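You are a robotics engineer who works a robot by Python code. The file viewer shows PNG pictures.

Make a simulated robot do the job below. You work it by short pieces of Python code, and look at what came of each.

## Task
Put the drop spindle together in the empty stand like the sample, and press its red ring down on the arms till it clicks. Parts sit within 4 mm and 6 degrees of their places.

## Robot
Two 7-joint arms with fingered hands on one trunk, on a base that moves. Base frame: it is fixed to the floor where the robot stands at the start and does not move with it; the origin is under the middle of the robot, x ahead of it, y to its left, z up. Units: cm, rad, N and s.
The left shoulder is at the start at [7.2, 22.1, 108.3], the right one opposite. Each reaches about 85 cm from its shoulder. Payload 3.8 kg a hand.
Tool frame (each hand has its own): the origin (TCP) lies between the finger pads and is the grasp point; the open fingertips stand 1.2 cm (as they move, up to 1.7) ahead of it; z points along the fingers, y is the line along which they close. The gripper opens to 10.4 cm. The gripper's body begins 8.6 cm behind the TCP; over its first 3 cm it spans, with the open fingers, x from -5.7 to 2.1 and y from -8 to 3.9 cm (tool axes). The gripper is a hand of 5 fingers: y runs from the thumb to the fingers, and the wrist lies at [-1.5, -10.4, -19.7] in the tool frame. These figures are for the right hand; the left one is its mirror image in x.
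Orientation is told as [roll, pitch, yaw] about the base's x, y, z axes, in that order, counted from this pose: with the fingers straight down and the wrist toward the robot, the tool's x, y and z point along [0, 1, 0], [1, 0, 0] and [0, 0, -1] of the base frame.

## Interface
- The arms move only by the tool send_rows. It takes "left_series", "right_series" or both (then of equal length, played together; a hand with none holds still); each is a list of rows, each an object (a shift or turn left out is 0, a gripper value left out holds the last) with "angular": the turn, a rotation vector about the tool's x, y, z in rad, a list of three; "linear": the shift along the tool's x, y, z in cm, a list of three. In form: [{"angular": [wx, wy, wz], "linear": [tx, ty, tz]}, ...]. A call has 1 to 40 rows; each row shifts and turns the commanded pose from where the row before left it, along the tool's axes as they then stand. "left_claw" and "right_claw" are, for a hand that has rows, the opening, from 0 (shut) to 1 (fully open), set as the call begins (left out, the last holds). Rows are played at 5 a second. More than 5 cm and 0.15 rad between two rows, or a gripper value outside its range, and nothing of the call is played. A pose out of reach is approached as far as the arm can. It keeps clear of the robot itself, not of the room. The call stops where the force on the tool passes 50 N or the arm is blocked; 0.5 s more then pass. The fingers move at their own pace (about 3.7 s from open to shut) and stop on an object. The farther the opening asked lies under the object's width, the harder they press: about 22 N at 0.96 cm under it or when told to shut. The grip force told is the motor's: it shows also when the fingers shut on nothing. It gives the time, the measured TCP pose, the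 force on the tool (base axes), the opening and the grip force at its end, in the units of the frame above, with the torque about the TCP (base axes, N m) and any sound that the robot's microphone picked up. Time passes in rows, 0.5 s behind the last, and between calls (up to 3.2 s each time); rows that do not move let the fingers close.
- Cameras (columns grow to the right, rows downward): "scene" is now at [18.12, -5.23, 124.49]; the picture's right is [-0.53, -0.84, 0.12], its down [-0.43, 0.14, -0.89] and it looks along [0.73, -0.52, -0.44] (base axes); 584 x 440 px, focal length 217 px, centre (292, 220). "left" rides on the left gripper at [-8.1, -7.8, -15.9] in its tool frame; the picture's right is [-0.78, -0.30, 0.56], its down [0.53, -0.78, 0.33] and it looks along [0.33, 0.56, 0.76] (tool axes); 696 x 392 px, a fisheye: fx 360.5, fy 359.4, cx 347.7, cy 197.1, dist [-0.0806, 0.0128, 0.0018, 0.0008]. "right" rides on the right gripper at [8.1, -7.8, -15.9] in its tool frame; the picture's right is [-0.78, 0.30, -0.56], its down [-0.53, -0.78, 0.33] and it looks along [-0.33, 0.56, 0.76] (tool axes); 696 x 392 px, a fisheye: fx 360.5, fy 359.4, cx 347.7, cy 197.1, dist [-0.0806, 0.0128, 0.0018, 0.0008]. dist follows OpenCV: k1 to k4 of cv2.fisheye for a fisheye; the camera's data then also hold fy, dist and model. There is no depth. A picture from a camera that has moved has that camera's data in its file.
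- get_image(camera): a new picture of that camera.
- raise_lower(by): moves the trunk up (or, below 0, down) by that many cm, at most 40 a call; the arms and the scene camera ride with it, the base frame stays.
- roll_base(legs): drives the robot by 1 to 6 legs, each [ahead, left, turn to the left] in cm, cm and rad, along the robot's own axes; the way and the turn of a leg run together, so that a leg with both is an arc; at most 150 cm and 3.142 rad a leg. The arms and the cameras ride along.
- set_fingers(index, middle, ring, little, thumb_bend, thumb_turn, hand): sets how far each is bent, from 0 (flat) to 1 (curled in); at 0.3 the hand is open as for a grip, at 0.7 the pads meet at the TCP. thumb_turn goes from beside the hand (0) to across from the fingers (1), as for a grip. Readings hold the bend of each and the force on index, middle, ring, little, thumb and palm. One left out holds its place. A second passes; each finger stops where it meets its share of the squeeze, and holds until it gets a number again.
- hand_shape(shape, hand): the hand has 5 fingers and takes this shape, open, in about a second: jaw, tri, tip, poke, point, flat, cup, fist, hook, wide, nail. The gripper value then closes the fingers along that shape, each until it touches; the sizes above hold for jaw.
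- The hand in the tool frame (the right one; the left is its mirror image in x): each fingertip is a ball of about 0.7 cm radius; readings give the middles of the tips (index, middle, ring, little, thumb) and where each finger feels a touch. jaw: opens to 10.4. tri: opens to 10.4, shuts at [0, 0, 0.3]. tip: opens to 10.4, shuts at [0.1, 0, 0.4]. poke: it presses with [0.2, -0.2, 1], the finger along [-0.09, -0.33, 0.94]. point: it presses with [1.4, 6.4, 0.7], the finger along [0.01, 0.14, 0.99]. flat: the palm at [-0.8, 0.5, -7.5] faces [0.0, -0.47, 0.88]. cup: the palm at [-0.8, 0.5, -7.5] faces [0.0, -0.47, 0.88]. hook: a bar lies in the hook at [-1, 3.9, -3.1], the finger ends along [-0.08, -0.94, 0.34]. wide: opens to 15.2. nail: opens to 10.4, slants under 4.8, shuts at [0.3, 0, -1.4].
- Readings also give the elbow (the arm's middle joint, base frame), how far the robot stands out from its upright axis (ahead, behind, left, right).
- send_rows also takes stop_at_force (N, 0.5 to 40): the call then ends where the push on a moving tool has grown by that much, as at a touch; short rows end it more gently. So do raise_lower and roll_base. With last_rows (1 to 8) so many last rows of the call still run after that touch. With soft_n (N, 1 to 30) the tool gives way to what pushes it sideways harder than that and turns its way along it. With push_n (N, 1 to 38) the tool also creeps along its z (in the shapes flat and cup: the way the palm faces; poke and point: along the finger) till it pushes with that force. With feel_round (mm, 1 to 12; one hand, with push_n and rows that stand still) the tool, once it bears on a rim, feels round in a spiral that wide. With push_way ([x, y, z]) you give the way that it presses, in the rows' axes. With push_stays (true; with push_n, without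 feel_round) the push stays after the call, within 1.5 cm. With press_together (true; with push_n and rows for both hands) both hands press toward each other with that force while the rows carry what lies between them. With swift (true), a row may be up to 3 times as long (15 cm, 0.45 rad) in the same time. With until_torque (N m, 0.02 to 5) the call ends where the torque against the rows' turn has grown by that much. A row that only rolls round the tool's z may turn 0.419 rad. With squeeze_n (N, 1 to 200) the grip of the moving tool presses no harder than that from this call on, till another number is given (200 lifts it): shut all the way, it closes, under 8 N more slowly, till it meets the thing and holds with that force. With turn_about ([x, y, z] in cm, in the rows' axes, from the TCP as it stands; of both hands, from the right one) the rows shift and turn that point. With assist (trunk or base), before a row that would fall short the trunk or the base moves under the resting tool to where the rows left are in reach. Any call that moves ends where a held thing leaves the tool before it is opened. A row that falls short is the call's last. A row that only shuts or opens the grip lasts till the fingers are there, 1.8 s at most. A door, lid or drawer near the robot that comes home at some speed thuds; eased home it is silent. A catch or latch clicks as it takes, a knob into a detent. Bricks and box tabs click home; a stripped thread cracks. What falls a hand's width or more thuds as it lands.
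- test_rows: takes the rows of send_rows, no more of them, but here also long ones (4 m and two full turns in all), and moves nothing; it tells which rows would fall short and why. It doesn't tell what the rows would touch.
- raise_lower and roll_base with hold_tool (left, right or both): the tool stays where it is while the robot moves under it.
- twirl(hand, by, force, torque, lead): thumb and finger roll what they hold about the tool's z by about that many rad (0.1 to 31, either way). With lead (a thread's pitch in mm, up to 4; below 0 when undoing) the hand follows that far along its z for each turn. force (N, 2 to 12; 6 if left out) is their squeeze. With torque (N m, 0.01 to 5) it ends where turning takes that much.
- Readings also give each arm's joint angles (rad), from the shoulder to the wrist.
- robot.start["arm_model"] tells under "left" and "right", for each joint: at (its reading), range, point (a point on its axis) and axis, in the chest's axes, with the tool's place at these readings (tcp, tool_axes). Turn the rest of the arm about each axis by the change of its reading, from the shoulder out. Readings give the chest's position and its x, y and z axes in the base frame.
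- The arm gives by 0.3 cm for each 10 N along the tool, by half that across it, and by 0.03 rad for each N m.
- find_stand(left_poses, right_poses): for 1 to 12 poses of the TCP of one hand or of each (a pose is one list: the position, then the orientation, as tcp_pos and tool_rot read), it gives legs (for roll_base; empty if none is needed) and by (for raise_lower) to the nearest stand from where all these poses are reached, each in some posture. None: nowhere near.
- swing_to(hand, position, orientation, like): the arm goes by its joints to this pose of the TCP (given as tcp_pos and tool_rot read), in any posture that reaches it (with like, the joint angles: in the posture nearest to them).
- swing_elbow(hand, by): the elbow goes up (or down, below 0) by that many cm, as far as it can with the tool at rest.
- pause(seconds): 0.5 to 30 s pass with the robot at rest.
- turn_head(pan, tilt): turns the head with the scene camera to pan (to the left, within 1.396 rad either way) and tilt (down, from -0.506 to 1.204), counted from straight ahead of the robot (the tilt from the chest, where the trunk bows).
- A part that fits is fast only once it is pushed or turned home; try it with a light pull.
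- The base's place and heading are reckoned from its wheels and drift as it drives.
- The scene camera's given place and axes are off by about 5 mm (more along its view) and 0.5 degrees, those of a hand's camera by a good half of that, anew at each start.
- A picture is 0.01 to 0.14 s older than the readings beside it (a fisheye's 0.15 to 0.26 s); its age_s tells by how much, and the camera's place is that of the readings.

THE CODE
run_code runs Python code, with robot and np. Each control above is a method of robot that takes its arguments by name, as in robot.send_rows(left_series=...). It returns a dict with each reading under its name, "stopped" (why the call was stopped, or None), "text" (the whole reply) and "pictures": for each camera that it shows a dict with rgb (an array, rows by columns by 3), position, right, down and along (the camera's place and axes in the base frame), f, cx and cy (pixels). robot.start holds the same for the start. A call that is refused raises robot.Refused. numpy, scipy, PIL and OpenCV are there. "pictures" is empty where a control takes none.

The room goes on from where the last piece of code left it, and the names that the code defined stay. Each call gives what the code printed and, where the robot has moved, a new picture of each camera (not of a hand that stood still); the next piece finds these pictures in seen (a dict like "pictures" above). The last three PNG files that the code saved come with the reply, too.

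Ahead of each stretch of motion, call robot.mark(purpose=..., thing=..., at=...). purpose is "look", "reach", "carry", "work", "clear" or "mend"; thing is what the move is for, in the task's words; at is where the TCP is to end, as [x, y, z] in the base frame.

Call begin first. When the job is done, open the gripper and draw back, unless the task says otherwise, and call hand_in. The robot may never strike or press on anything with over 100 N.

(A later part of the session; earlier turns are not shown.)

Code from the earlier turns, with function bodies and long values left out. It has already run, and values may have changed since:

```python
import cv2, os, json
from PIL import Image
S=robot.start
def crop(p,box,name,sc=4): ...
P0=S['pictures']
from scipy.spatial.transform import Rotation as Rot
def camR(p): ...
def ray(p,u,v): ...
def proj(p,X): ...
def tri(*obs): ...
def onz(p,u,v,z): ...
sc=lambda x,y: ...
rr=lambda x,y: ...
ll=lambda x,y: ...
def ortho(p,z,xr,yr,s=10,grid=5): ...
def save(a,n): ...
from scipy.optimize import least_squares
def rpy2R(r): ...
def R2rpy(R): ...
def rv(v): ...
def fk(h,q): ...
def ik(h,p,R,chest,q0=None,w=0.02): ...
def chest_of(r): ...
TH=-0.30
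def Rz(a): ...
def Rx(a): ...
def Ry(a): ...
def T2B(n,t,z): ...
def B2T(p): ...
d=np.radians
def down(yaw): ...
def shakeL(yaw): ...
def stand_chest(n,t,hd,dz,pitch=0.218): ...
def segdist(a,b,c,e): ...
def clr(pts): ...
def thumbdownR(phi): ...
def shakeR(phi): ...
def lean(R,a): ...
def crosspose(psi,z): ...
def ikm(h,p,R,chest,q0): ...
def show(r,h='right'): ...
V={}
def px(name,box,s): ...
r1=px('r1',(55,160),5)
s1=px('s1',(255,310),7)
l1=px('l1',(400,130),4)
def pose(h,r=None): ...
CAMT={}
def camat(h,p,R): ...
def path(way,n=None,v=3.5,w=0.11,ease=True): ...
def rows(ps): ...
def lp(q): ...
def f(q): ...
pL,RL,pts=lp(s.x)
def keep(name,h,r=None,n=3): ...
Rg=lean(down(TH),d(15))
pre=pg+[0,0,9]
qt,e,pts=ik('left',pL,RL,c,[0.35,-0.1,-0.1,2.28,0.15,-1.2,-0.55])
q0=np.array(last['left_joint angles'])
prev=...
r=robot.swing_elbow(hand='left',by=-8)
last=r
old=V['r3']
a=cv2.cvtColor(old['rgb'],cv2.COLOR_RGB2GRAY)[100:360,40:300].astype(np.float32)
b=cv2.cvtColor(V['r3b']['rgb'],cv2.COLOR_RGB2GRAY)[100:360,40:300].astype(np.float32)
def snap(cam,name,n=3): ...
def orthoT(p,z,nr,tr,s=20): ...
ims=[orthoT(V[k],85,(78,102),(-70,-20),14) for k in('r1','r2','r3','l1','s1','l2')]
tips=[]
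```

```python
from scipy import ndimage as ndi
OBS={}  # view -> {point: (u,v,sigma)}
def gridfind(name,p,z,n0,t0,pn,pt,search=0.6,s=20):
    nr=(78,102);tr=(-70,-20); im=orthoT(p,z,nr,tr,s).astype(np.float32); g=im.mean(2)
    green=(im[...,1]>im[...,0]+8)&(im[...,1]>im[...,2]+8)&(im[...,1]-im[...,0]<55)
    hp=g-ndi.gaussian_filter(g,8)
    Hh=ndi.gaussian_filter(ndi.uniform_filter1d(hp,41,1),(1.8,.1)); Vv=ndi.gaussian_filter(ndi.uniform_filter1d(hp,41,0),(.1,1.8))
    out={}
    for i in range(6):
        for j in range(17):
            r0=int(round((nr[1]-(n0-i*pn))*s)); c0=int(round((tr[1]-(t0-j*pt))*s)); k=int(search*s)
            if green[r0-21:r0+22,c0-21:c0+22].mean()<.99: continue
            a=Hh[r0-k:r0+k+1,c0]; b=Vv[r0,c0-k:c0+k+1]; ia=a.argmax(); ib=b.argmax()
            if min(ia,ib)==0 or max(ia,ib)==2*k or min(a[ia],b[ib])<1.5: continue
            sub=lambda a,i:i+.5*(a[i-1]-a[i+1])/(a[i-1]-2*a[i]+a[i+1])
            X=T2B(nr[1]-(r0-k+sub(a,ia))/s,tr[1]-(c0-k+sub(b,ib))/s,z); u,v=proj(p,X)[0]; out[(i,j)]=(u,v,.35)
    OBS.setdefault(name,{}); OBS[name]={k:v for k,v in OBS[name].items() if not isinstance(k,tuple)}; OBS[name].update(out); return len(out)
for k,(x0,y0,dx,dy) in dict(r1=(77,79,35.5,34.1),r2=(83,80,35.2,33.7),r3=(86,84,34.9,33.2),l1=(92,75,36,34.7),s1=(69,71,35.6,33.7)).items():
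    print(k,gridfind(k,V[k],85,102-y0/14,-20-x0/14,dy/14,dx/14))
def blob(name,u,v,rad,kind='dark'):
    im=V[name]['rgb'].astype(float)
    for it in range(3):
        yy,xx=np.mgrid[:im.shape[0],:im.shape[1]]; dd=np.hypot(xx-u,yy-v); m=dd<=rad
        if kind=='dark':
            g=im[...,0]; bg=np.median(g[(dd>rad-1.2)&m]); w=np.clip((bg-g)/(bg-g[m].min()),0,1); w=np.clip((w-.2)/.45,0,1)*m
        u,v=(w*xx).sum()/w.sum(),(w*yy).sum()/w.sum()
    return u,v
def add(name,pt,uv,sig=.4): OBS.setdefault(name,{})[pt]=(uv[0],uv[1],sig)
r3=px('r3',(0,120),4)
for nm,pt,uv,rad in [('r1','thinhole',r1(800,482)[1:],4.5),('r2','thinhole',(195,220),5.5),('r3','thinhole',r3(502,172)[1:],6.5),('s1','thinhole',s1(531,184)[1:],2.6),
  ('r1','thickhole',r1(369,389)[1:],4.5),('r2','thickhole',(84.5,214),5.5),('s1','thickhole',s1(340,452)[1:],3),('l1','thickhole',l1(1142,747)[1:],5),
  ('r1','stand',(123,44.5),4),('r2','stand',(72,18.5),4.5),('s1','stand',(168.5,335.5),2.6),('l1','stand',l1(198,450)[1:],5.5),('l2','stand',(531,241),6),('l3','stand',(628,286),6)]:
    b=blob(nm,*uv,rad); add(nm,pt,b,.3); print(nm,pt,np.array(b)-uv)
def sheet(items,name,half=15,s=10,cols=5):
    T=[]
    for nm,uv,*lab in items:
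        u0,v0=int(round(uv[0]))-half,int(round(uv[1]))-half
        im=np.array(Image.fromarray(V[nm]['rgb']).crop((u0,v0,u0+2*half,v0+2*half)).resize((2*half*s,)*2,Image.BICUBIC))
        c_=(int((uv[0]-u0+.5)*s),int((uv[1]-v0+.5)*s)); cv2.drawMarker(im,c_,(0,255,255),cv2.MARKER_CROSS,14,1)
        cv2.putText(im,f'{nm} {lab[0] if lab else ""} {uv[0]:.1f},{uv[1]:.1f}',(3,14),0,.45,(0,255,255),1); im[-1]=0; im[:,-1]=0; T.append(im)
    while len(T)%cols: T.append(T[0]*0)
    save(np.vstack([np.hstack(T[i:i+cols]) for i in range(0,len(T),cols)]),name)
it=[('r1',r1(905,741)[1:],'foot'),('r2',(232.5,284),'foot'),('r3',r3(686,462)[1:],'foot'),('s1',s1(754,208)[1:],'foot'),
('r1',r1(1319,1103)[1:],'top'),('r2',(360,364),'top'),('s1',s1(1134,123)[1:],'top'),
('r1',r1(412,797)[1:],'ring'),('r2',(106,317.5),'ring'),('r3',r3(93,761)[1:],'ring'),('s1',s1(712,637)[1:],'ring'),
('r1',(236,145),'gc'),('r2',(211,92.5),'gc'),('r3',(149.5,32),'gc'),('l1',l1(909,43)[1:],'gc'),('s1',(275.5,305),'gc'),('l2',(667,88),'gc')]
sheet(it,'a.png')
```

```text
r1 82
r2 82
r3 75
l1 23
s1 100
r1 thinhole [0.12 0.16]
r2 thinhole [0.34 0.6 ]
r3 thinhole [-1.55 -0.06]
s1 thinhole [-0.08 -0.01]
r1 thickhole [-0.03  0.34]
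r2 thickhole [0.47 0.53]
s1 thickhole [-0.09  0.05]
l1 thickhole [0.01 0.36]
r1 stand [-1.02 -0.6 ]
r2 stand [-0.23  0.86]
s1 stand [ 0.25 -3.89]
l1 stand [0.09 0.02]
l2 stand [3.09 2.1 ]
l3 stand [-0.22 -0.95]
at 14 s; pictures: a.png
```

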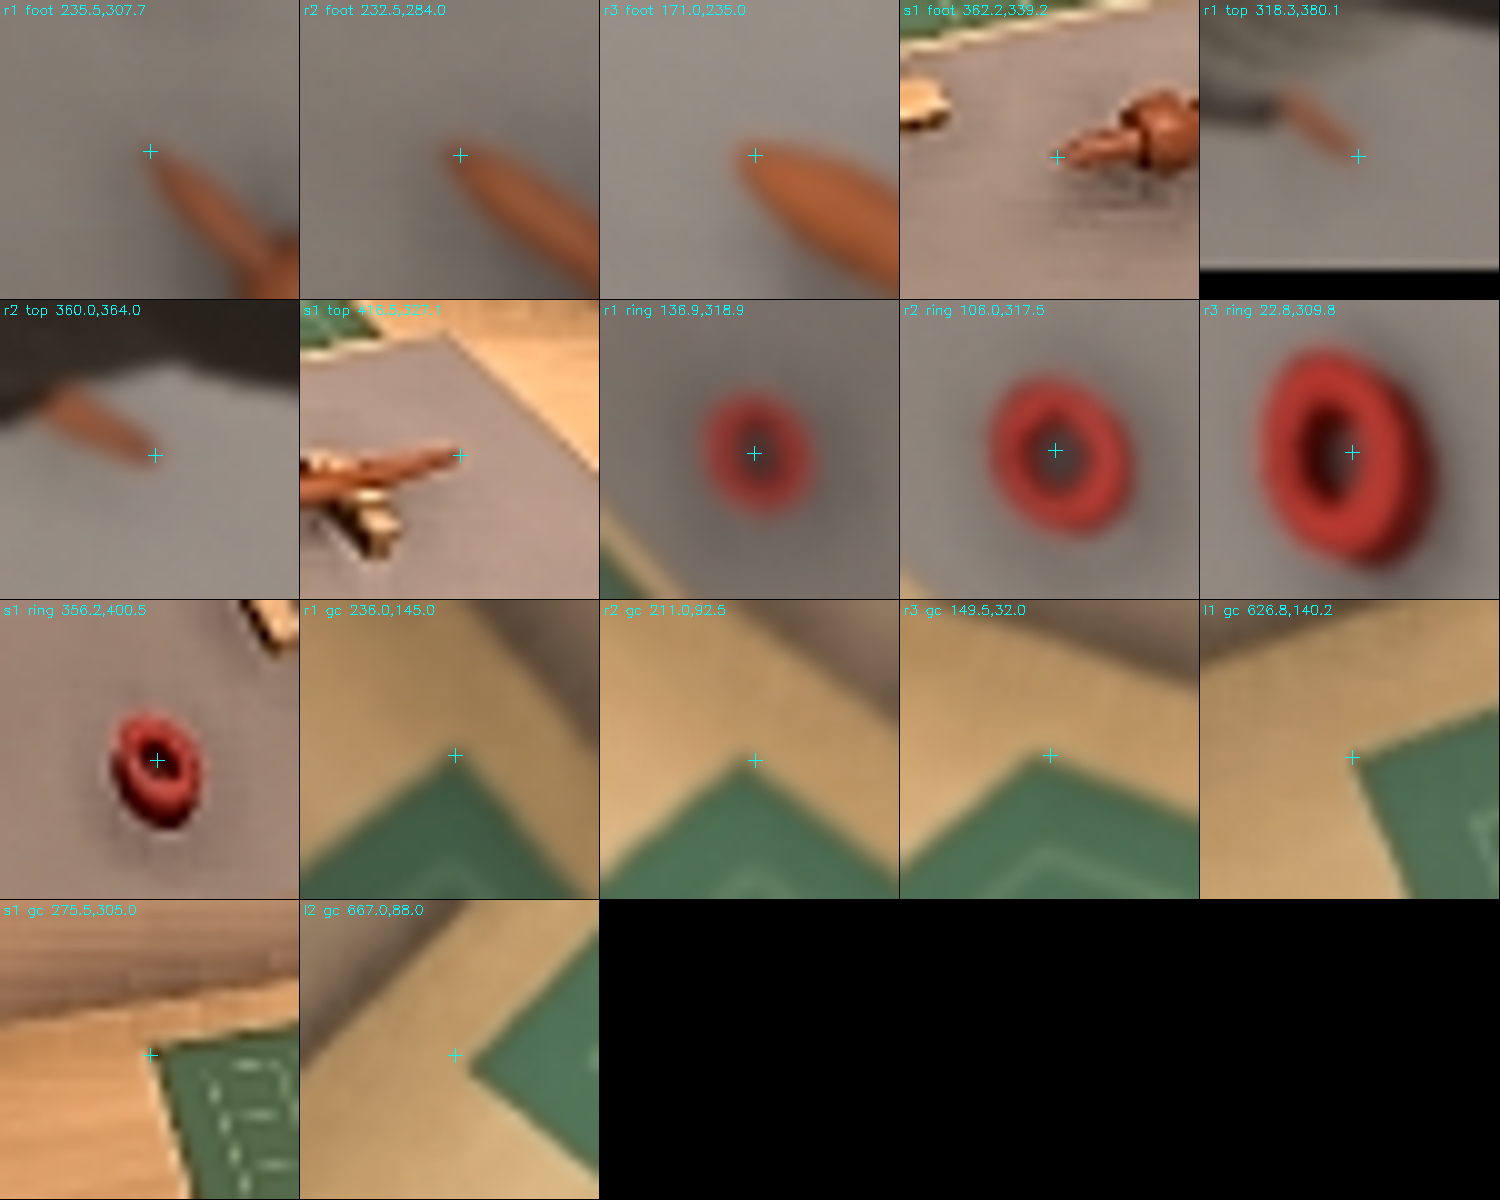

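```python
for nm,pt,uv in [('r1','foot',(235.2,307.2)),('r2','foot',(231.0,283.0)),('r3','foot',(169.0,234.5)),('s1','foot',(362.5,339.3)),('r1','top',(317.9,380.3)),('r2','top',(360.1,364.7)),('s1','top',(416.6,327.1)),
 ('r1','ring',(137.2,318.9)),('r2','ring',(106.1,318.0)),('r3','ring',(20.9,309.8)),('s1','ring',(356.4,400.4)),('r1','gc',(236.2,144.6)),('r2','gc',(210.1,92.3)),('r3','gc',(148,32.2)),('l1','gc',(626.7,140.3)),('s1','gc',(275.6,304.4)),('l2','gc',(668,89.3))]: add(nm,pt,uv,.45)
add('l2','stand',blob('l2',534,243,6),.3); add('s1','stand',blob('s1',169,333,2.6),.6); add('r1','stand',blob('r1',122,44,4),.35)
for k in('r1','r3','l1','l2','l3'):
    p,R=V[k]['tool']; h=V[k]['cam']; print(k,R.T@(V[k]['position']-p),Rot.from_matrix(CAMT[h][1].T@R.T@camR(V[k])).as_rotvec()*1000)
for h,sg in(('left',-1),('right',1)):
    Ms=[V[k]['tool'][1].T@camR(V[k]) for k in V if V[k]['cam']==h and k!='r2']+[CAMT[h][1]]
    CAMT[h]=(np.array([8.08*sg,-7.8,-15.9]),Rot.from_matrix(Ms).mean().as_matrix())
def withpose(p,pos,M):
    c=dict(p); c['position']=pos; c['right'],c['down'],c['along']=M.T; return c
cam0=withpose(P0['right'],np.array([7.97,-7.81,-15.87]),rpy2R(S['right_tool_rot']).T@camR(P0['right']))
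TIPOBS=[]
for k,i,du in(('r1',0,(-.8,-.6)),('r1',1,(-.8,-.6)),('r1',2,(-.7,-.9)),('r2',0,(-.6,-.8)),('r2',1,(-.8,-1.2)),('r3',0,(-.4,-1.2)),('r3',1,(-1.4,-2))):
    t=V[k]['tips'][i]; TIPOBS.append(('right',t,proj(cam0,t)[0]+du,.9))
LOOSE={'r1':3,'r2':10,'l1':3,'s1':3}
CAL={}; PTS={}; VC={}
def rod(v): return cv2.Rodrigues(np.array(v,float))[0]
def corr(p,m,e=np.zeros(6)):
    M=camR(p); return withpose(p,p['position']+M@m[:3]+e[:3],rod(e[3:])@M@rod(m[3:]))
def gridpt(g,ij): return np.array([g[0],g[1],g[2]])+Rz(g[3])@np.array([-ij[0]*g[4],-ij[1]*g[5],0])
def BA(verbose=True):
    global G
    vs=[k for k in OBS if OBS[k]]; cams=['right','left','scene']
    names=[n for n in {n for k in vs for n in OBS[k] if isinstance(n,str)} if sum(n in OBS[k] for k in vs)>1]; names.sort()
    X0=[tri(*[(V[k],*OBS[k][n][:2]) for k in vs if n in OBS[k]])[0] for n in names]
    x0=np.r_[np.zeros(18),T2B(96.3,-25.8,85),TH,2.52,2.42,np.zeros(6*len(vs)),np.ravel(X0)]
    pre_={}
    for k in vs:
        gi=[n for n in OBS[k] if isinstance(n,tuple)]; pi=[n for n in OBS[k] if n in names]
        pre_[k]=(np.array(gi,float).reshape(-1,2),[names.index(n) for n in pi],np.array([OBS[k][n] for n in gi+pi]))
    def f(x,rep=False):
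        m=x[:18].reshape(3,6); g=x[18:24]; e=x[24:24+6*len(vs)].reshape(-1,6); X=x[24+6*len(vs):].reshape(-1,3); Rg_=rod([0,0,g[3]])
        out=[(m/np.array([[.25]*3+[.005]*3]*2+[[.5]*3+[.009]*3])).ravel()]
        for i,k in enumerate(vs):
            out.append(e[i]/np.array([.05]*3+[.0015]*3)/LOOSE.get(k,1))
            c=corr(V[k],m[cams.index(V[k]['cam'])],e[i]); ij,pi,o=pre_[k]
            W=np.vstack([g[:3]+np.c_[-ij[:,0]*g[4],-ij[:,1]*g[5],np.zeros(len(ij))]@Rg_.T,X[pi]])
            dd=proj(c,W)-o[:,:2]; out.append((dd/o[:,2:]).ravel())
            if rep:
                VC[k]=c
                if verbose: print(k,len(o),'rms',np.sqrt((dd**2).mean()).round(2),'max',np.abs(dd).max().round(2),e[i][:3],e[i][3:]*1000)
        for h,t,uv,sg in TIPOBS:
            out.append((proj(corr(withpose(P0[h],*CAMT[h]),m[cams.index(h)]),t)[0]-uv)/sg)
        return np.concatenate(out)
    s=least_squares(f,x0,loss='soft_l1',f_scale=2,x_scale='jac'); f(s.x,True); sd=np.sqrt(np.diag(np.linalg.inv(s.jac.T@s.jac)))
    for i,cn in enumerate(cams): CAL[cn]=s.x[6*i:6*i+6]; print(cn,CAL[cn][:3],CAL[cn][3:]*1000,'sd',sd[6*i:6*i+3])
    G=s.x[18:24]; print('grid',G.round(4).tolist(),sd[18:21]); o=24+6*len(vs)
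    for i,n in enumerate(names): PTS[n]=s.x[o+3*i:o+3*i+3]; print(n,PTS[n],B2T(PTS[n]),sd[o+3*i:o+3*i+3])
BA()
```

```text
r1 [  8.16  -7.97 -15.92] [ 0.23  0.1  -0.2 ]
r3 [  8.14  -7.71 -15.93] [-5.74 -3.18  1.79]
l1 [ -8.03  -7.77 -15.82] [ 0.76 -2.09  0.03]
l2 [ -8.    -7.78 -15.85] [ 4.72 -3.49  0.72]
l3 [ -8.09  -7.9  -16.03] [ 4.68 -2.74  0.68]
r1 89 rms 0.18 max 0.56 [ 0.15 -0.19 -0.21] [ 1.49  1.53 -2.67]
r2 89 rms 0.16 max 0.4 [-0.07  0.08  0.05] [ 1.52 -0.24 -2.1 ]
r3 79 rms 0.12 max 0.42 [-0.02  0.    0.04] [-0.51 -0.43  0.07]
l1 26 rms 0.18 max 0.36 [ 0.19 -0.07 -0.22] [ 0.11 -3.95 -1.55]
s1 107 rms 0.19 max 1.4 [-0.04  0.   -0.01] [-0.28  0.25 -1.52]
l2 2 rms 0.21 max 0.36 [-0.02 -0.01  0.  ] [-0.8   0.66 -0.11]
l3 1 rms 0.1 max 0.12 [0.01 0.03 0.  ] [ 0.96 -0.35  0.79]
right [ 0.11  0.13 -0.22] [1.69 0.72 0.45] sd [0.06 0.05 0.17]
left [-0.05  0.36  0.68] [-1.78 -2.1   3.39] sd [0.19 0.22 0.22]
scene [ 0.23  0.3  -0.33] [-0.48  6.51  0.54] sd [0.27 0.26 0.26]
grid [84.6907, -53.0652, 84.6053, -0.3027, 2.436, 2.5497] [0.21 0.12 0.21]
foot [ 59.26 -65.03  87.01] [ 75.83 -44.62  87.01] [0.13 0.09 0.23]
gc [ 86.88 -51.92  84.51] [ 98.34 -23.93  84.51] [0.22 0.13 0.22]
ring [ 49.48 -51.65  86.2 ] [ 62.53 -34.72  86.2 ] [0.13 0.11 0.22]
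stand [ 88.89 -18.85  87.79] [90.49  8.26 87.79] [0.28 0.2  0.23]
thickhole [ 59.82 -44.52  87.16] [ 70.3  -24.85  87.16] [0.16 0.11 0.22]
thinhole [ 65.4  -58.48  86.16] [ 79.76 -36.54  86.16] [0.15 0.09 0.21]
top [ 53.47 -83.54  86.97] [ 75.77 -64.01  86.97] [0.13 0.22 0.36]
at 14 s; pictures: none, as the robot has not moved
```

```python
for uv in [(1040,128),(1068,155),(866,166),(893,195)]: print(B2T(onz(VC['s1'],*s1(*uv)[1:],86.9)))
CMD={'right':(pre.copy(),Rg.copy())}
def go(way,h='right',n=None,v=3.5,w=.11,ease=True,claw=None,start=None,**kw):
    global last
    ps=path([start or CMD[h]]+list(way),n=n,v=v,w=w,ease=ease); a={h+'_series':rows(ps)}
    if claw is not None: a[h+'_claw']=claw
    r=robot.send_rows(**a,**kw); last=r
    CMD[h]=ps[-1] if r['stopped'] is None else pose(h,r)
    return r
def cal(name): return corr(V[name],CAL[V[name]['cam']])
def autogrid(name):
    g=B2T(G[:3]); return gridfind(name,cal(name),G[2],g[0],g[1],G[4],G[5])
pg=T2B(75.85,-56.6,87.25)
r=go([(pg,Rg)],v=2.2,claw=0.26); show(r); print(pg)
keep('r4','right'); keep('s4','scene'); print(autogrid('r4'))
c4=cal('r4'); sheet([('r4',proj(c4,PTS[n])[0],n) for n in('foot','thinhole','gc','ring')],'b.png',cols=4)
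crop(V['r4'],(0,100,440,392),'a.png',3)
```

```text
[ 76.6  -59.62  86.9 ]
[ 75.07 -59.72  86.9 ]
[ 76.65 -50.65  86.9 ]
[ 75.09 -50.82  86.9 ]
stopped: None t 16.3
  tcp_pos [55.84, -76.35, 87.22]
  tool_rot [0.266, -0.01, -0.298]
  contact_force [0.6, 0.6, 2.5]
  ft_torque [-0.07, -0.02, 0.01]
  grip_width 2.82
  finger_force 0.0
  finger forces [0.0, 2.8, 0.1, 0.0, 0.0, 0.0]
  fingertips [[0.91, 2.13, 0.36], [-0.96, 1.99, 0.29], [-2.51, -0.7, -5.5], [-3.59, -0.8, -6.17], [0.09, -2.07, 0.33]]
  joint angles [-0.133, 0.646, 0.864, 1.506, 1.07, -1.323, -0.344]
  elbow [21.03, -56.82, 99.7]
  + right_touch [None, [-1.31, 1.77, 1.14], None, None, None]
  + right joints allow a turn about the tool's z of [1.92, -1.222]
  + stops so far 2
[ 55.74 -76.49  87.25]
74
at 16 s; pictures: scene, right, b.png, a.png
```

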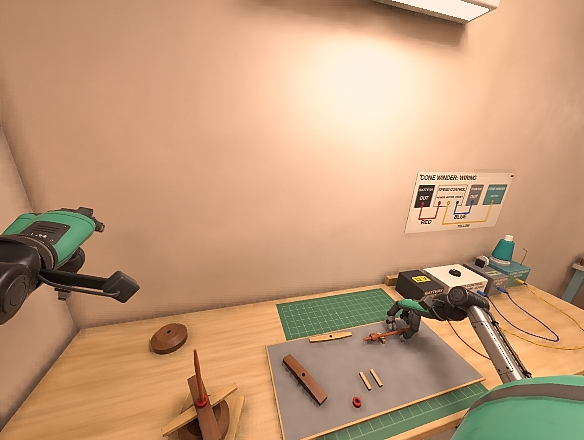

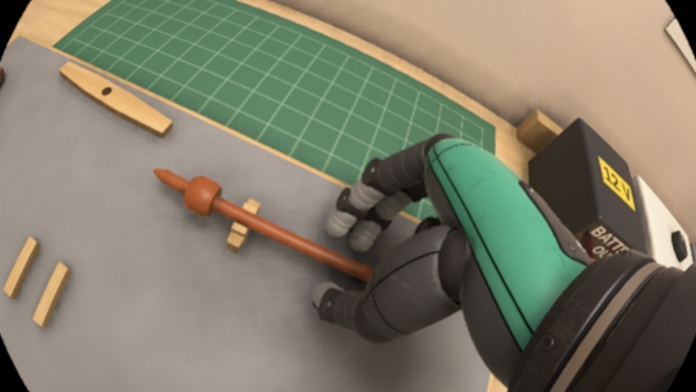

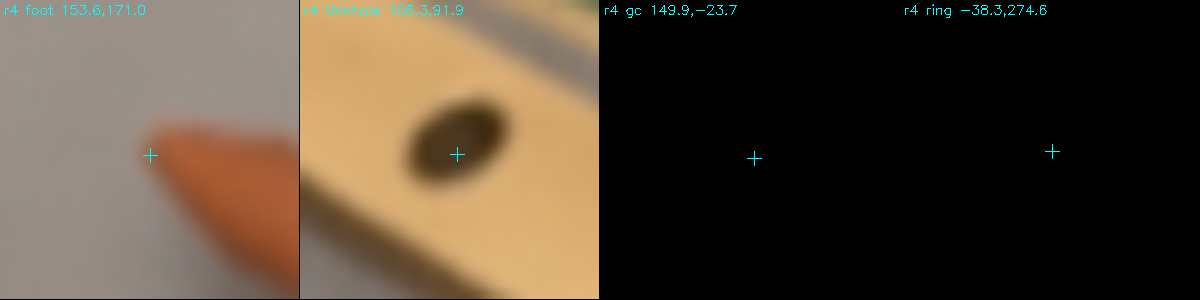

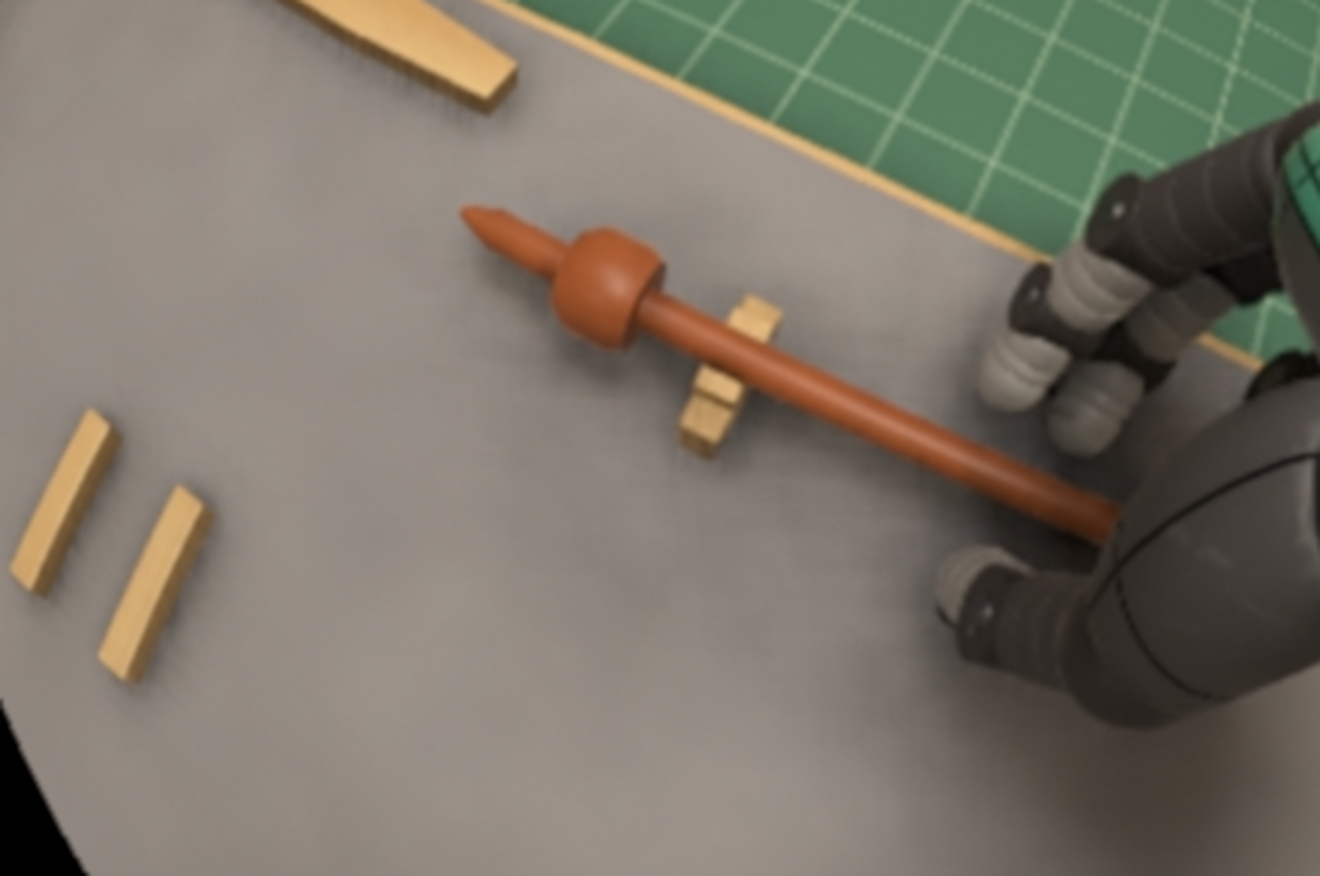

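```python
add('r4','foot',(153.0,169.3),.4); add('r4','thinhole',blob('r4',105.3,90.7,8),.3)
for i,(x,y) in enumerate([(1012,377),(1083,422)]): TIPOBS.append(('right',V['r4']['tips'][i],np.array([x/3-.5,100+y/3-.5]),.9))
BA()
def toolof(name):
    p=V[name]; h=p['cam']; R=camR(p)@CAMT[h][1].T; return p['position']-R@CAMT[h][0],R
p,R=toolof('r4'); print(p,R2rpy(R).round(4).tolist(),pose('right')[0])
a=R.T@(PTS['foot']-p); b=R.T@(PTS['top']-p); print('shaft at tool x=0',a+(b-a)*a[0]/(a[0]-b[0]))
crop(V['r4'],(50,50,190,150),'a.png',10)
crop(V['r4'],(140,150,400,340),'b.png',6)
```

```text
r1 89 rms 0.18 max 0.56 [ 0.18 -0.22 -0.22] [-0.44  0.63 -1.68]
r2 89 rms 0.16 max 0.4 [-0.05  0.11  0.07] [-0.81 -1.1  -1.35]
r3 79 rms 0.12 max 0.42 [0.   0.02 0.08] [-2.19 -1.15  0.95]
l1 26 rms 0.18 max 0.36 [ 0.18 -0.08 -0.22] [ 0.37 -3.1  -1.53]
s1 107 rms 0.19 max 1.4 [-0.03 -0.01 -0.01] [-0.29  0.29 -1.47]
l2 2 rms 0.21 max 0.36 [-0.02 -0.01  0.  ] [-0.83  0.73 -0.15]
l3 1 rms 0.1 max 0.13 [0.01 0.03 0.01] [ 0.89 -0.47  0.75]
r4 76 rms 0.1 max 0.29 [-0.02 -0.02 -0.03] [ 2.36  0.79 -0.81]
right [ 0.17  0.09 -0.19] [ 0.71 -1.65  1.67] sd [0.05 0.04 0.16]
left [-0.01  0.28  0.69] [-1.55 -1.72  2.94] sd [0.19 0.2  0.22]
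scene [ 0.28  0.26 -0.2 ] [-0.58  6.34  0.39] sd [0.26 0.26 0.25]
grid [84.653, -53.0913, 84.7325, -0.3024, 2.4288, 2.5435] [0.18 0.11 0.17]
foot [ 59.27 -65.03  87.18] [ 75.84 -44.61  87.18] [0.11 0.07 0.18]
gc [ 86.83 -51.95  84.64] [ 98.31 -23.97  84.64] [0.2  0.12 0.19]
ring [ 49.53 -51.69  86.33] [ 62.6  -34.75  86.33] [0.12 0.1  0.19]
stand [ 88.84 -18.96  87.9 ] [90.47  8.14 87.9 ] [0.26 0.18 0.21]
thickhole [ 59.84 -44.57  87.28] [ 70.34 -24.89  87.28] [0.14 0.1  0.18]
thinhole [ 65.41 -58.49  86.3 ] [ 79.78 -36.55  86.3 ] [0.13 0.08 0.17]
top [ 53.52 -83.51  87.08] [ 75.81 -63.96  87.08] [0.11 0.21 0.35]
[ 55.86 -76.42  87.25] [0.2608, -0.0085, -0.2977] [ 55.84 -76.35  87.22]
shaft at tool x=0 [ 0.   -0.13  0.13]
at 16 s; pictures: a.png, b.png
```

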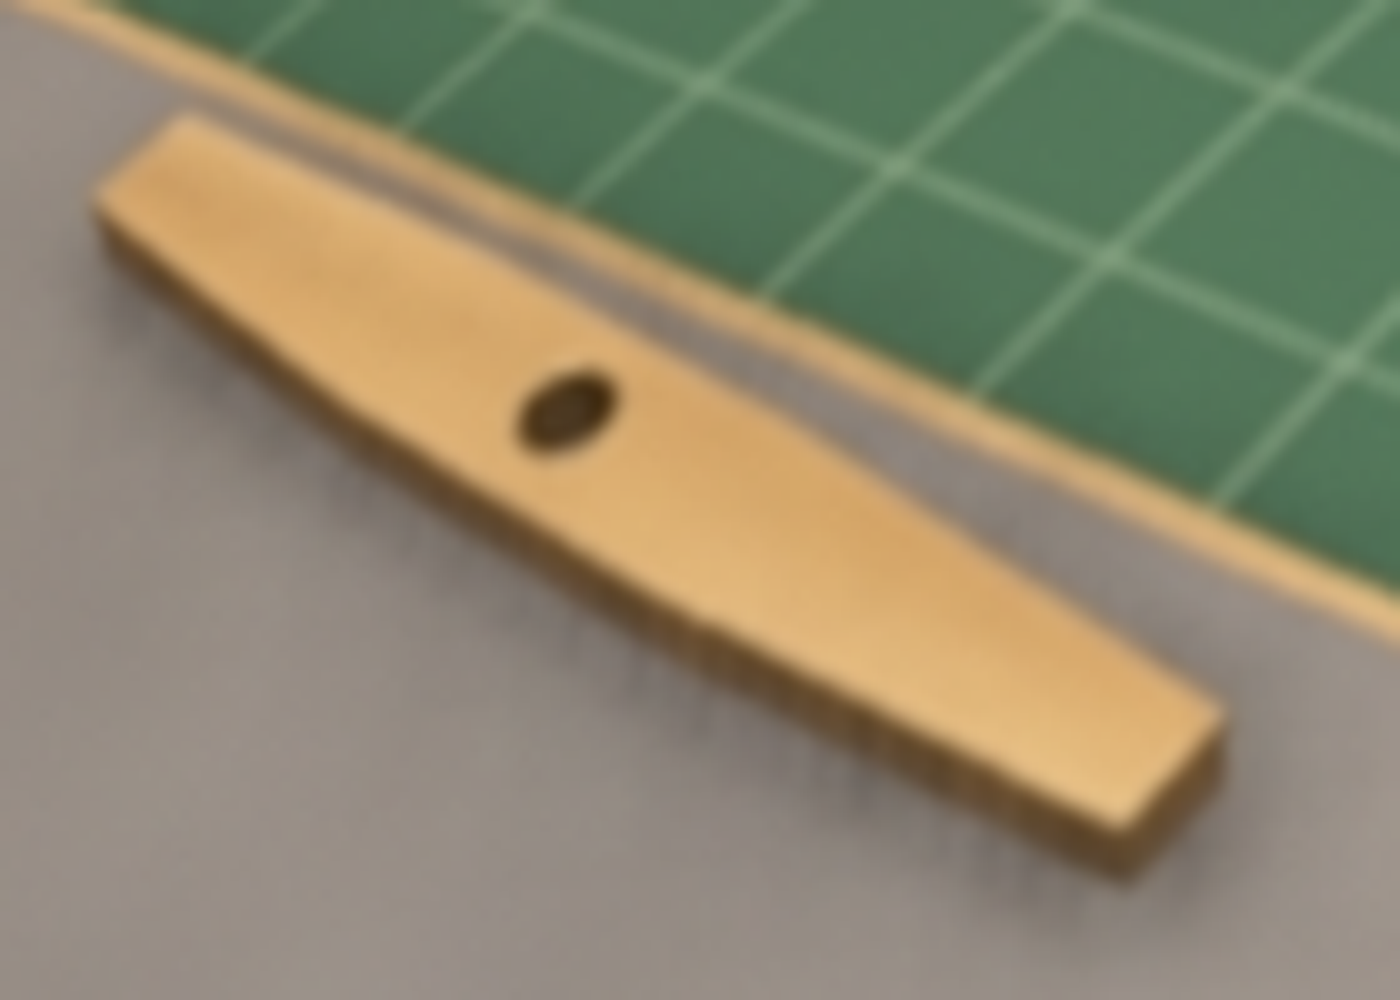

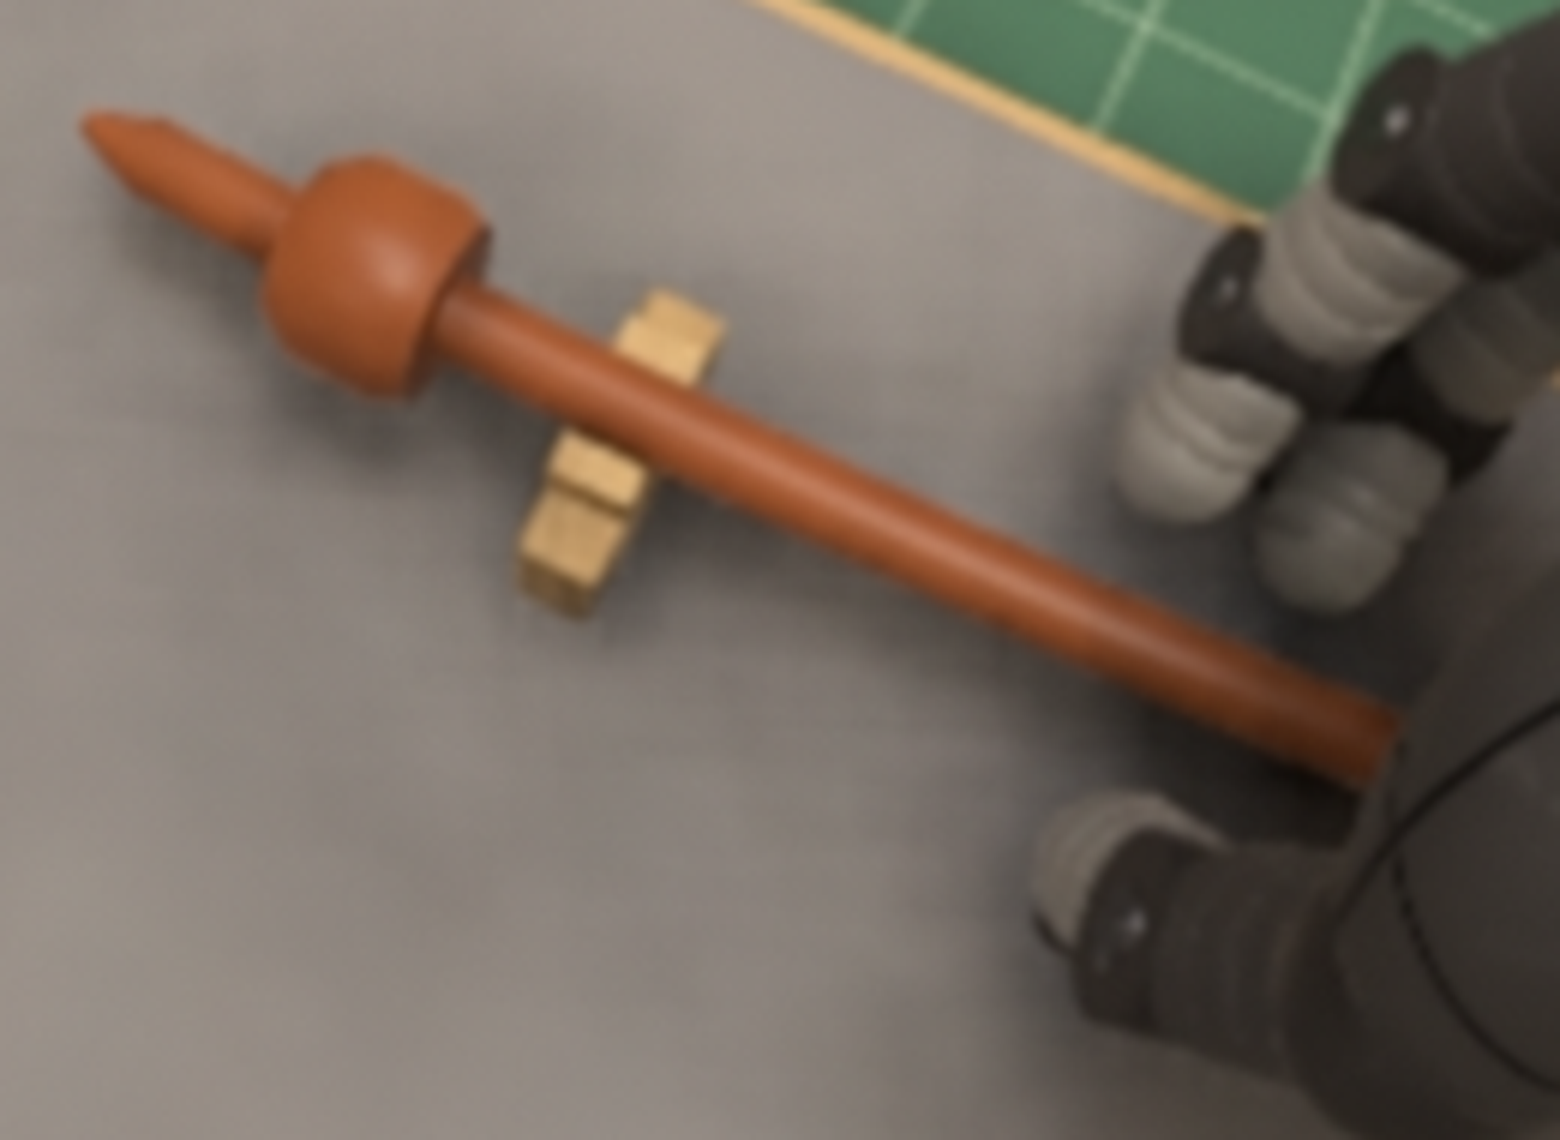

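```python
pg2=pg+[0,0,0.17]-0.1*Rg[:,1]
rw=rows([CMD['right'],(pg2,Rg)])+[dict(linear=[0,0,0])]*6
r=robot.send_rows(right_series=rw,right_claw=0,squeeze_n=12); last=r; CMD['right']=(pg2,Rg); show(r)
keep('r5','right'); crop(V['r5'],(140,150,400,340),'b.png',6)
```

```text
stopped: None t 18.2
  tcp_pos [55.75, -76.48, 87.12]
  tool_rot [0.263, -0.004, -0.299]
  contact_force [-0.1, 0.4, 0.2]
  ft_torque [0.01, 0.0, -0.02]
  grip_width 0.01
  finger_force 5.9
  finger forces [0.1, 0.0, 0.0, 0.1, 0.1, 0.0]
  fingertips [[0.81, 0.32, 0.37], [-0.91, 0.19, 0.29], [-2.5, -0.71, -6.0], [-3.64, -0.77, -6.63], [0.0, -0.49, 0.15]]
  joint angles [-0.136, 0.648, 0.869, 1.51, 1.07, -1.328, -0.342]
  elbow [20.87, -56.7, 99.72]
  + left_mean force [0.16, -0.34, 0.19]
  + right_mean force [0.29, -0.01, 0.46]
  + right joints allow a turn about the tool's z of [1.92, -1.222]
  + stops so far 2
at 18 s; pictures: scene, right, b.png
```

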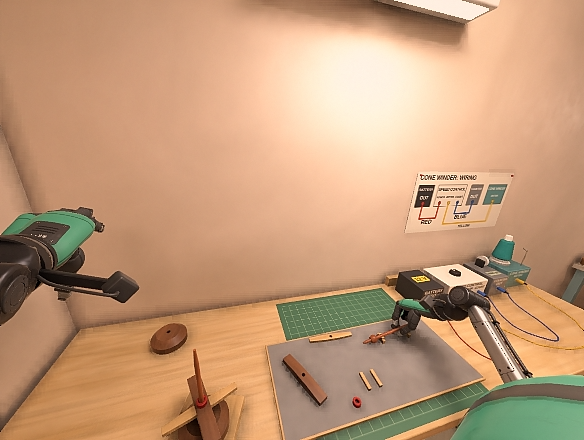

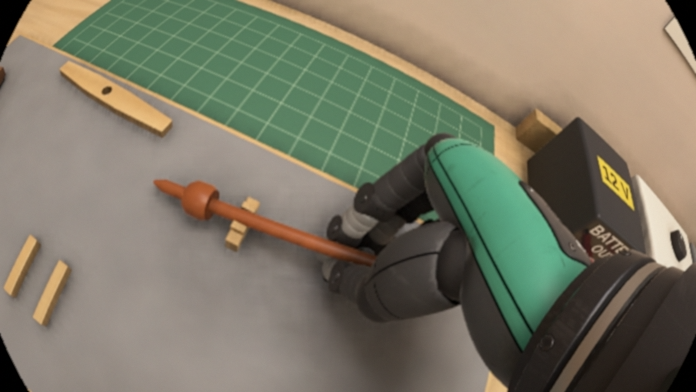

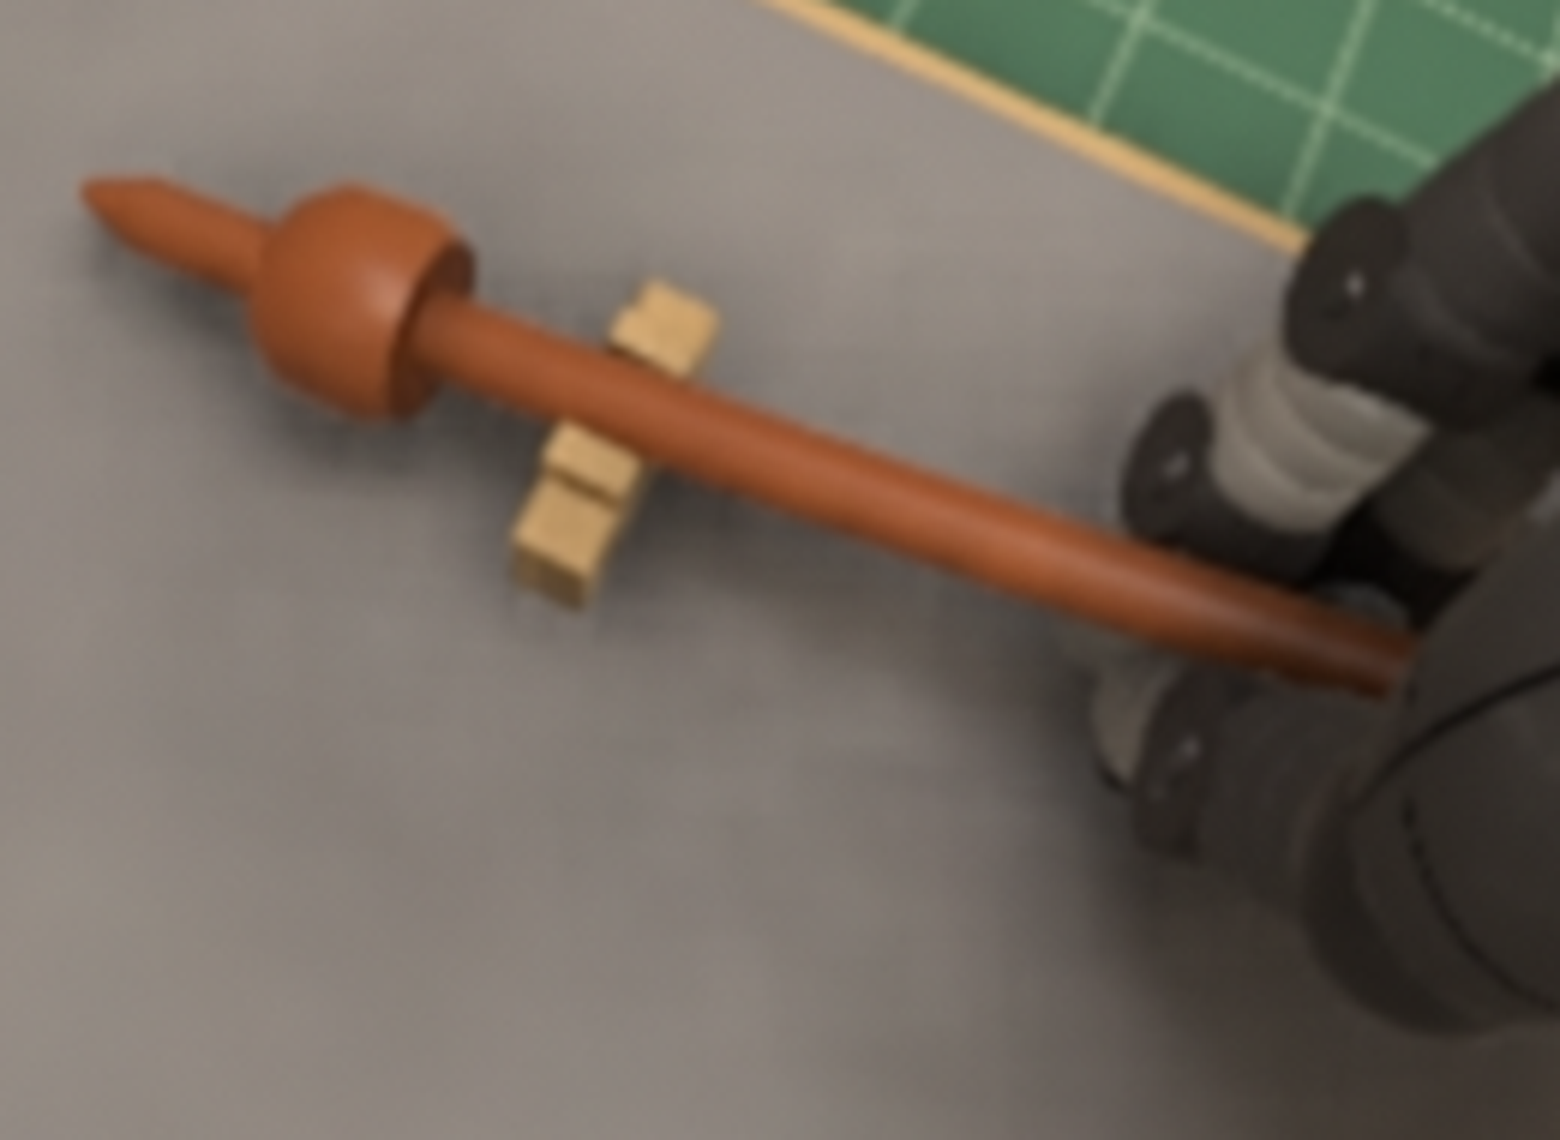

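```python
def toolcam(h='right'): return corr(withpose(P0[h],*CAMT[h]),CAL[h])
def onplane(p,u,v,X0,nrm):
    o,dd=ray(p,u,v); return o+dd*((np.array(X0)-o)@nrm)/(dd@nrm)
tc=toolcam()
for nm,(x,y),xx in(('DIP',(1228,290),1.55),('PIP',(1397,120),1.75),('thIP',(1135,922),.85),('DIP',(1178,463),1.55),('PIP',(1354,286),1.75),('thIP',(1190,748),.85)):
    print(nm,onplane(tc,140+x/6-.5,150+y/6-.5,[xx,0,0],np.array([1.,0,0])))
print(toolof('r5')[0],R2rpy(toolof('r5')[1]).round(4).tolist())
robot.mark(purpose='mend',thing='shaft of the drop spindle',at=[55.7,-76.4,87.55])
r=robot.send_rows(right_series=[dict(linear=[0,0,0])]*3,right_claw=0.17); last=r; show(r)
keep('r6','right'); crop(V['r6'],(140,150,400,340),'b.png',6); print(toolof('r6')[0],R2rpy(toolof('r6')[1]).round(4).tolist())
```

```text
DIP [ 1.55  2.94 -0.94]
PIP [ 1.75  3.55 -3.48]
thIP [ 0.85 -3.2  -2.03]
DIP [ 1.55  0.89 -1.29]
PIP [ 1.75  1.65 -3.73]
thIP [ 0.85 -1.64 -1.91]
[ 55.68 -76.48  87.38] [0.262, -0.0059, -0.2989]
stopped: None t 19.5
  tcp_pos [55.75, -76.48, 87.13]
  tool_rot [0.263, -0.004, -0.299]
  contact_force [-0.3, 0.3, -0.7]
  ft_torque [0.01, -0.02, -0.01]
  grip_width 1.92
  finger_force 0.1
  finger forces [0.1, 0.0, 0.0, 0.0, 0.1, 0.0]
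  fingertips [[0.76, 1.64, 0.46], [-0.92, 1.62, 0.43], [-2.46, -0.75, -5.58], [-3.56, -0.78, -6.13], [0.03, -1.64, 0.28]]
  joint angles [-0.134, 0.648, 0.869, 1.51, 1.072, -1.328, -0.342]
  elbow [20.87, -56.7, 99.72]
  + left_mean force [0.03, -0.03, 0.13]
  + right_mean force [0.03, 0.17, -0.13]
  + right joints allow a turn about the tool's z of [1.92, -1.222]
  + stops so far 2
[ 55.67 -76.48  87.39] [0.2621, -0.0061, -0.2986]
at 20 s; pictures: scene, right, b.png
```

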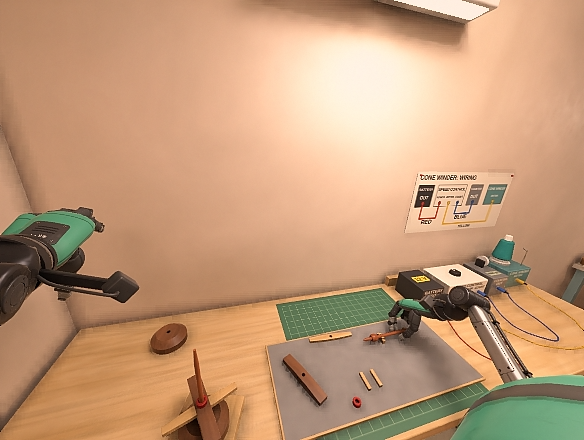

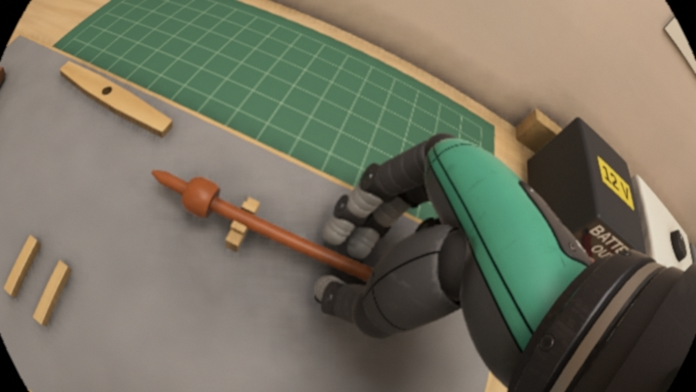

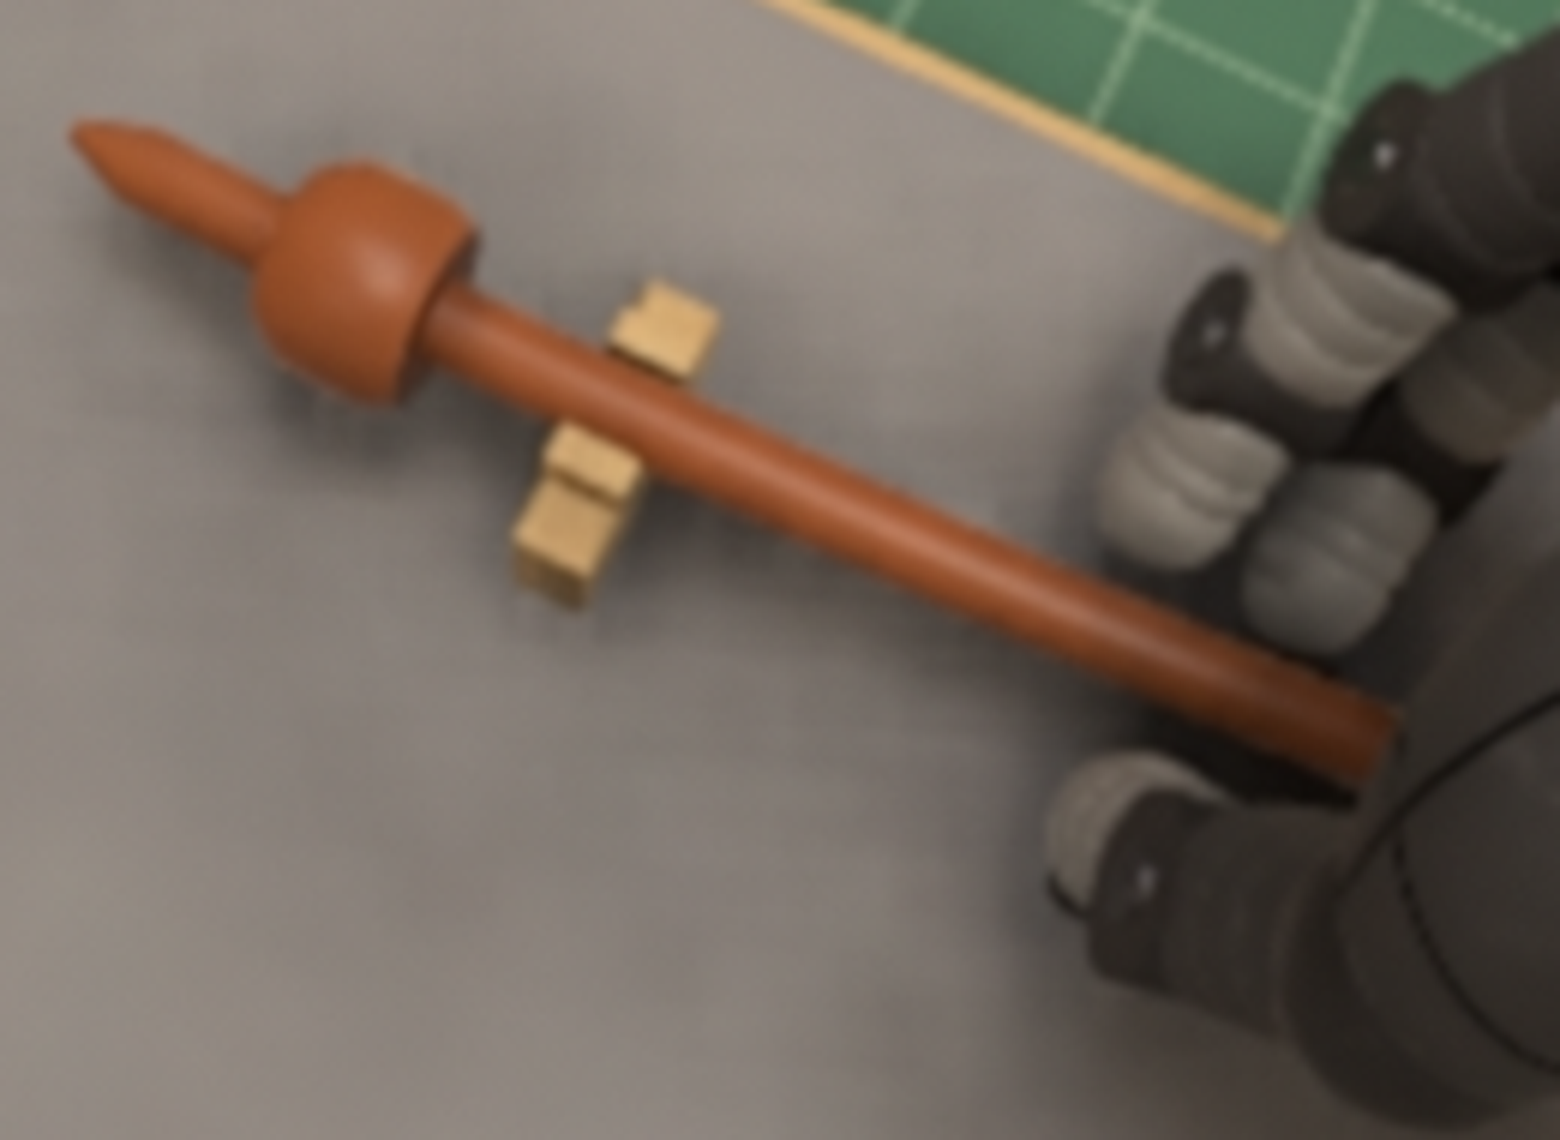

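```python
Rg=lean(down(TH),d(6)); pg3=T2B(75.72,-56.8,87.55)
r=go([(pg3,Rg)],n=2,ease=False)
r=robot.send_rows(right_series=[dict(linear=[0,0,0])]*5,right_claw=0,squeeze_n=5); last=r; show(r)
keep('r7','right'); crop(V['r7'],(140,150,400,340),'b.png',6); print(toolof('r7')[0],R2rpy(toolof('r7')[1]).round(4).tolist(),pg3)
r=robot.pause(seconds=1); last=r; show(r)
```

```text
stopped: None t 23.3
  tcp_pos [55.63, -76.6, 87.37]
  tool_rot [0.104, -0.004, -0.297]
  contact_force [-0.6, -0.2, -0.6]
  ft_torque [0.02, 0.0, -0.02]
  grip_width 0.01
  finger_force 2.9
  finger forces [0.2, 0.0, 0.0, 0.1, 0.0, 0.1]
  fingertips [[0.86, 0.36, 0.4], [-0.84, 0.25, 0.23], [-2.34, -0.7, -5.91], [-3.62, -0.74, -6.46], [0.01, -0.64, 0.16]]
  joint angles [-0.188, 0.637, 0.84, 1.623, 0.944, -1.276, -0.302]
  elbow [19.87, -56.55, 99.3]
  + left_mean force [-0.06, -0.09, -0.07]
  + right_mean force [0.2, 0.0, -0.14]
  + right joints allow a turn about the tool's z of [3.142, -1.571]
  + stops so far 2
[ 55.53 -76.59  87.47] [0.1033, -0.0058, -0.299] [ 55.55 -76.64  87.55]
stopped: None t 24.3
  tcp_pos [55.62, -76.6, 87.37]
  tool_rot [0.104, -0.004, -0.297]
  contact_force [0.1, -0.7, -0.4]
  ft_torque [0.0, -0.01, -0.03]
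  grip_width 0.01
  finger_force 2.7
  finger forces [0.3, 0.0, 0.0, 0.0, 0.1, 0.1]
  fingertips [[0.86, 0.36, 0.4], [-0.84, 0.19, 0.41], [-2.47, -0.68, -6.14], [-3.63, -0.67, -6.71], [-0.01, -0.62, 0.31]]
  joint angles [-0.188, 0.637, 0.84, 1.623, 0.944, -1.276, -0.302]
  elbow [19.87, -56.55, 99.3]
  + left_mean force [-0.3, -0.04, 0.27]
  + right_mean force [-0.15, -0.36, 0.08]
  + stops so far 2
at 24 s; pictures: scene, right, b.png
```

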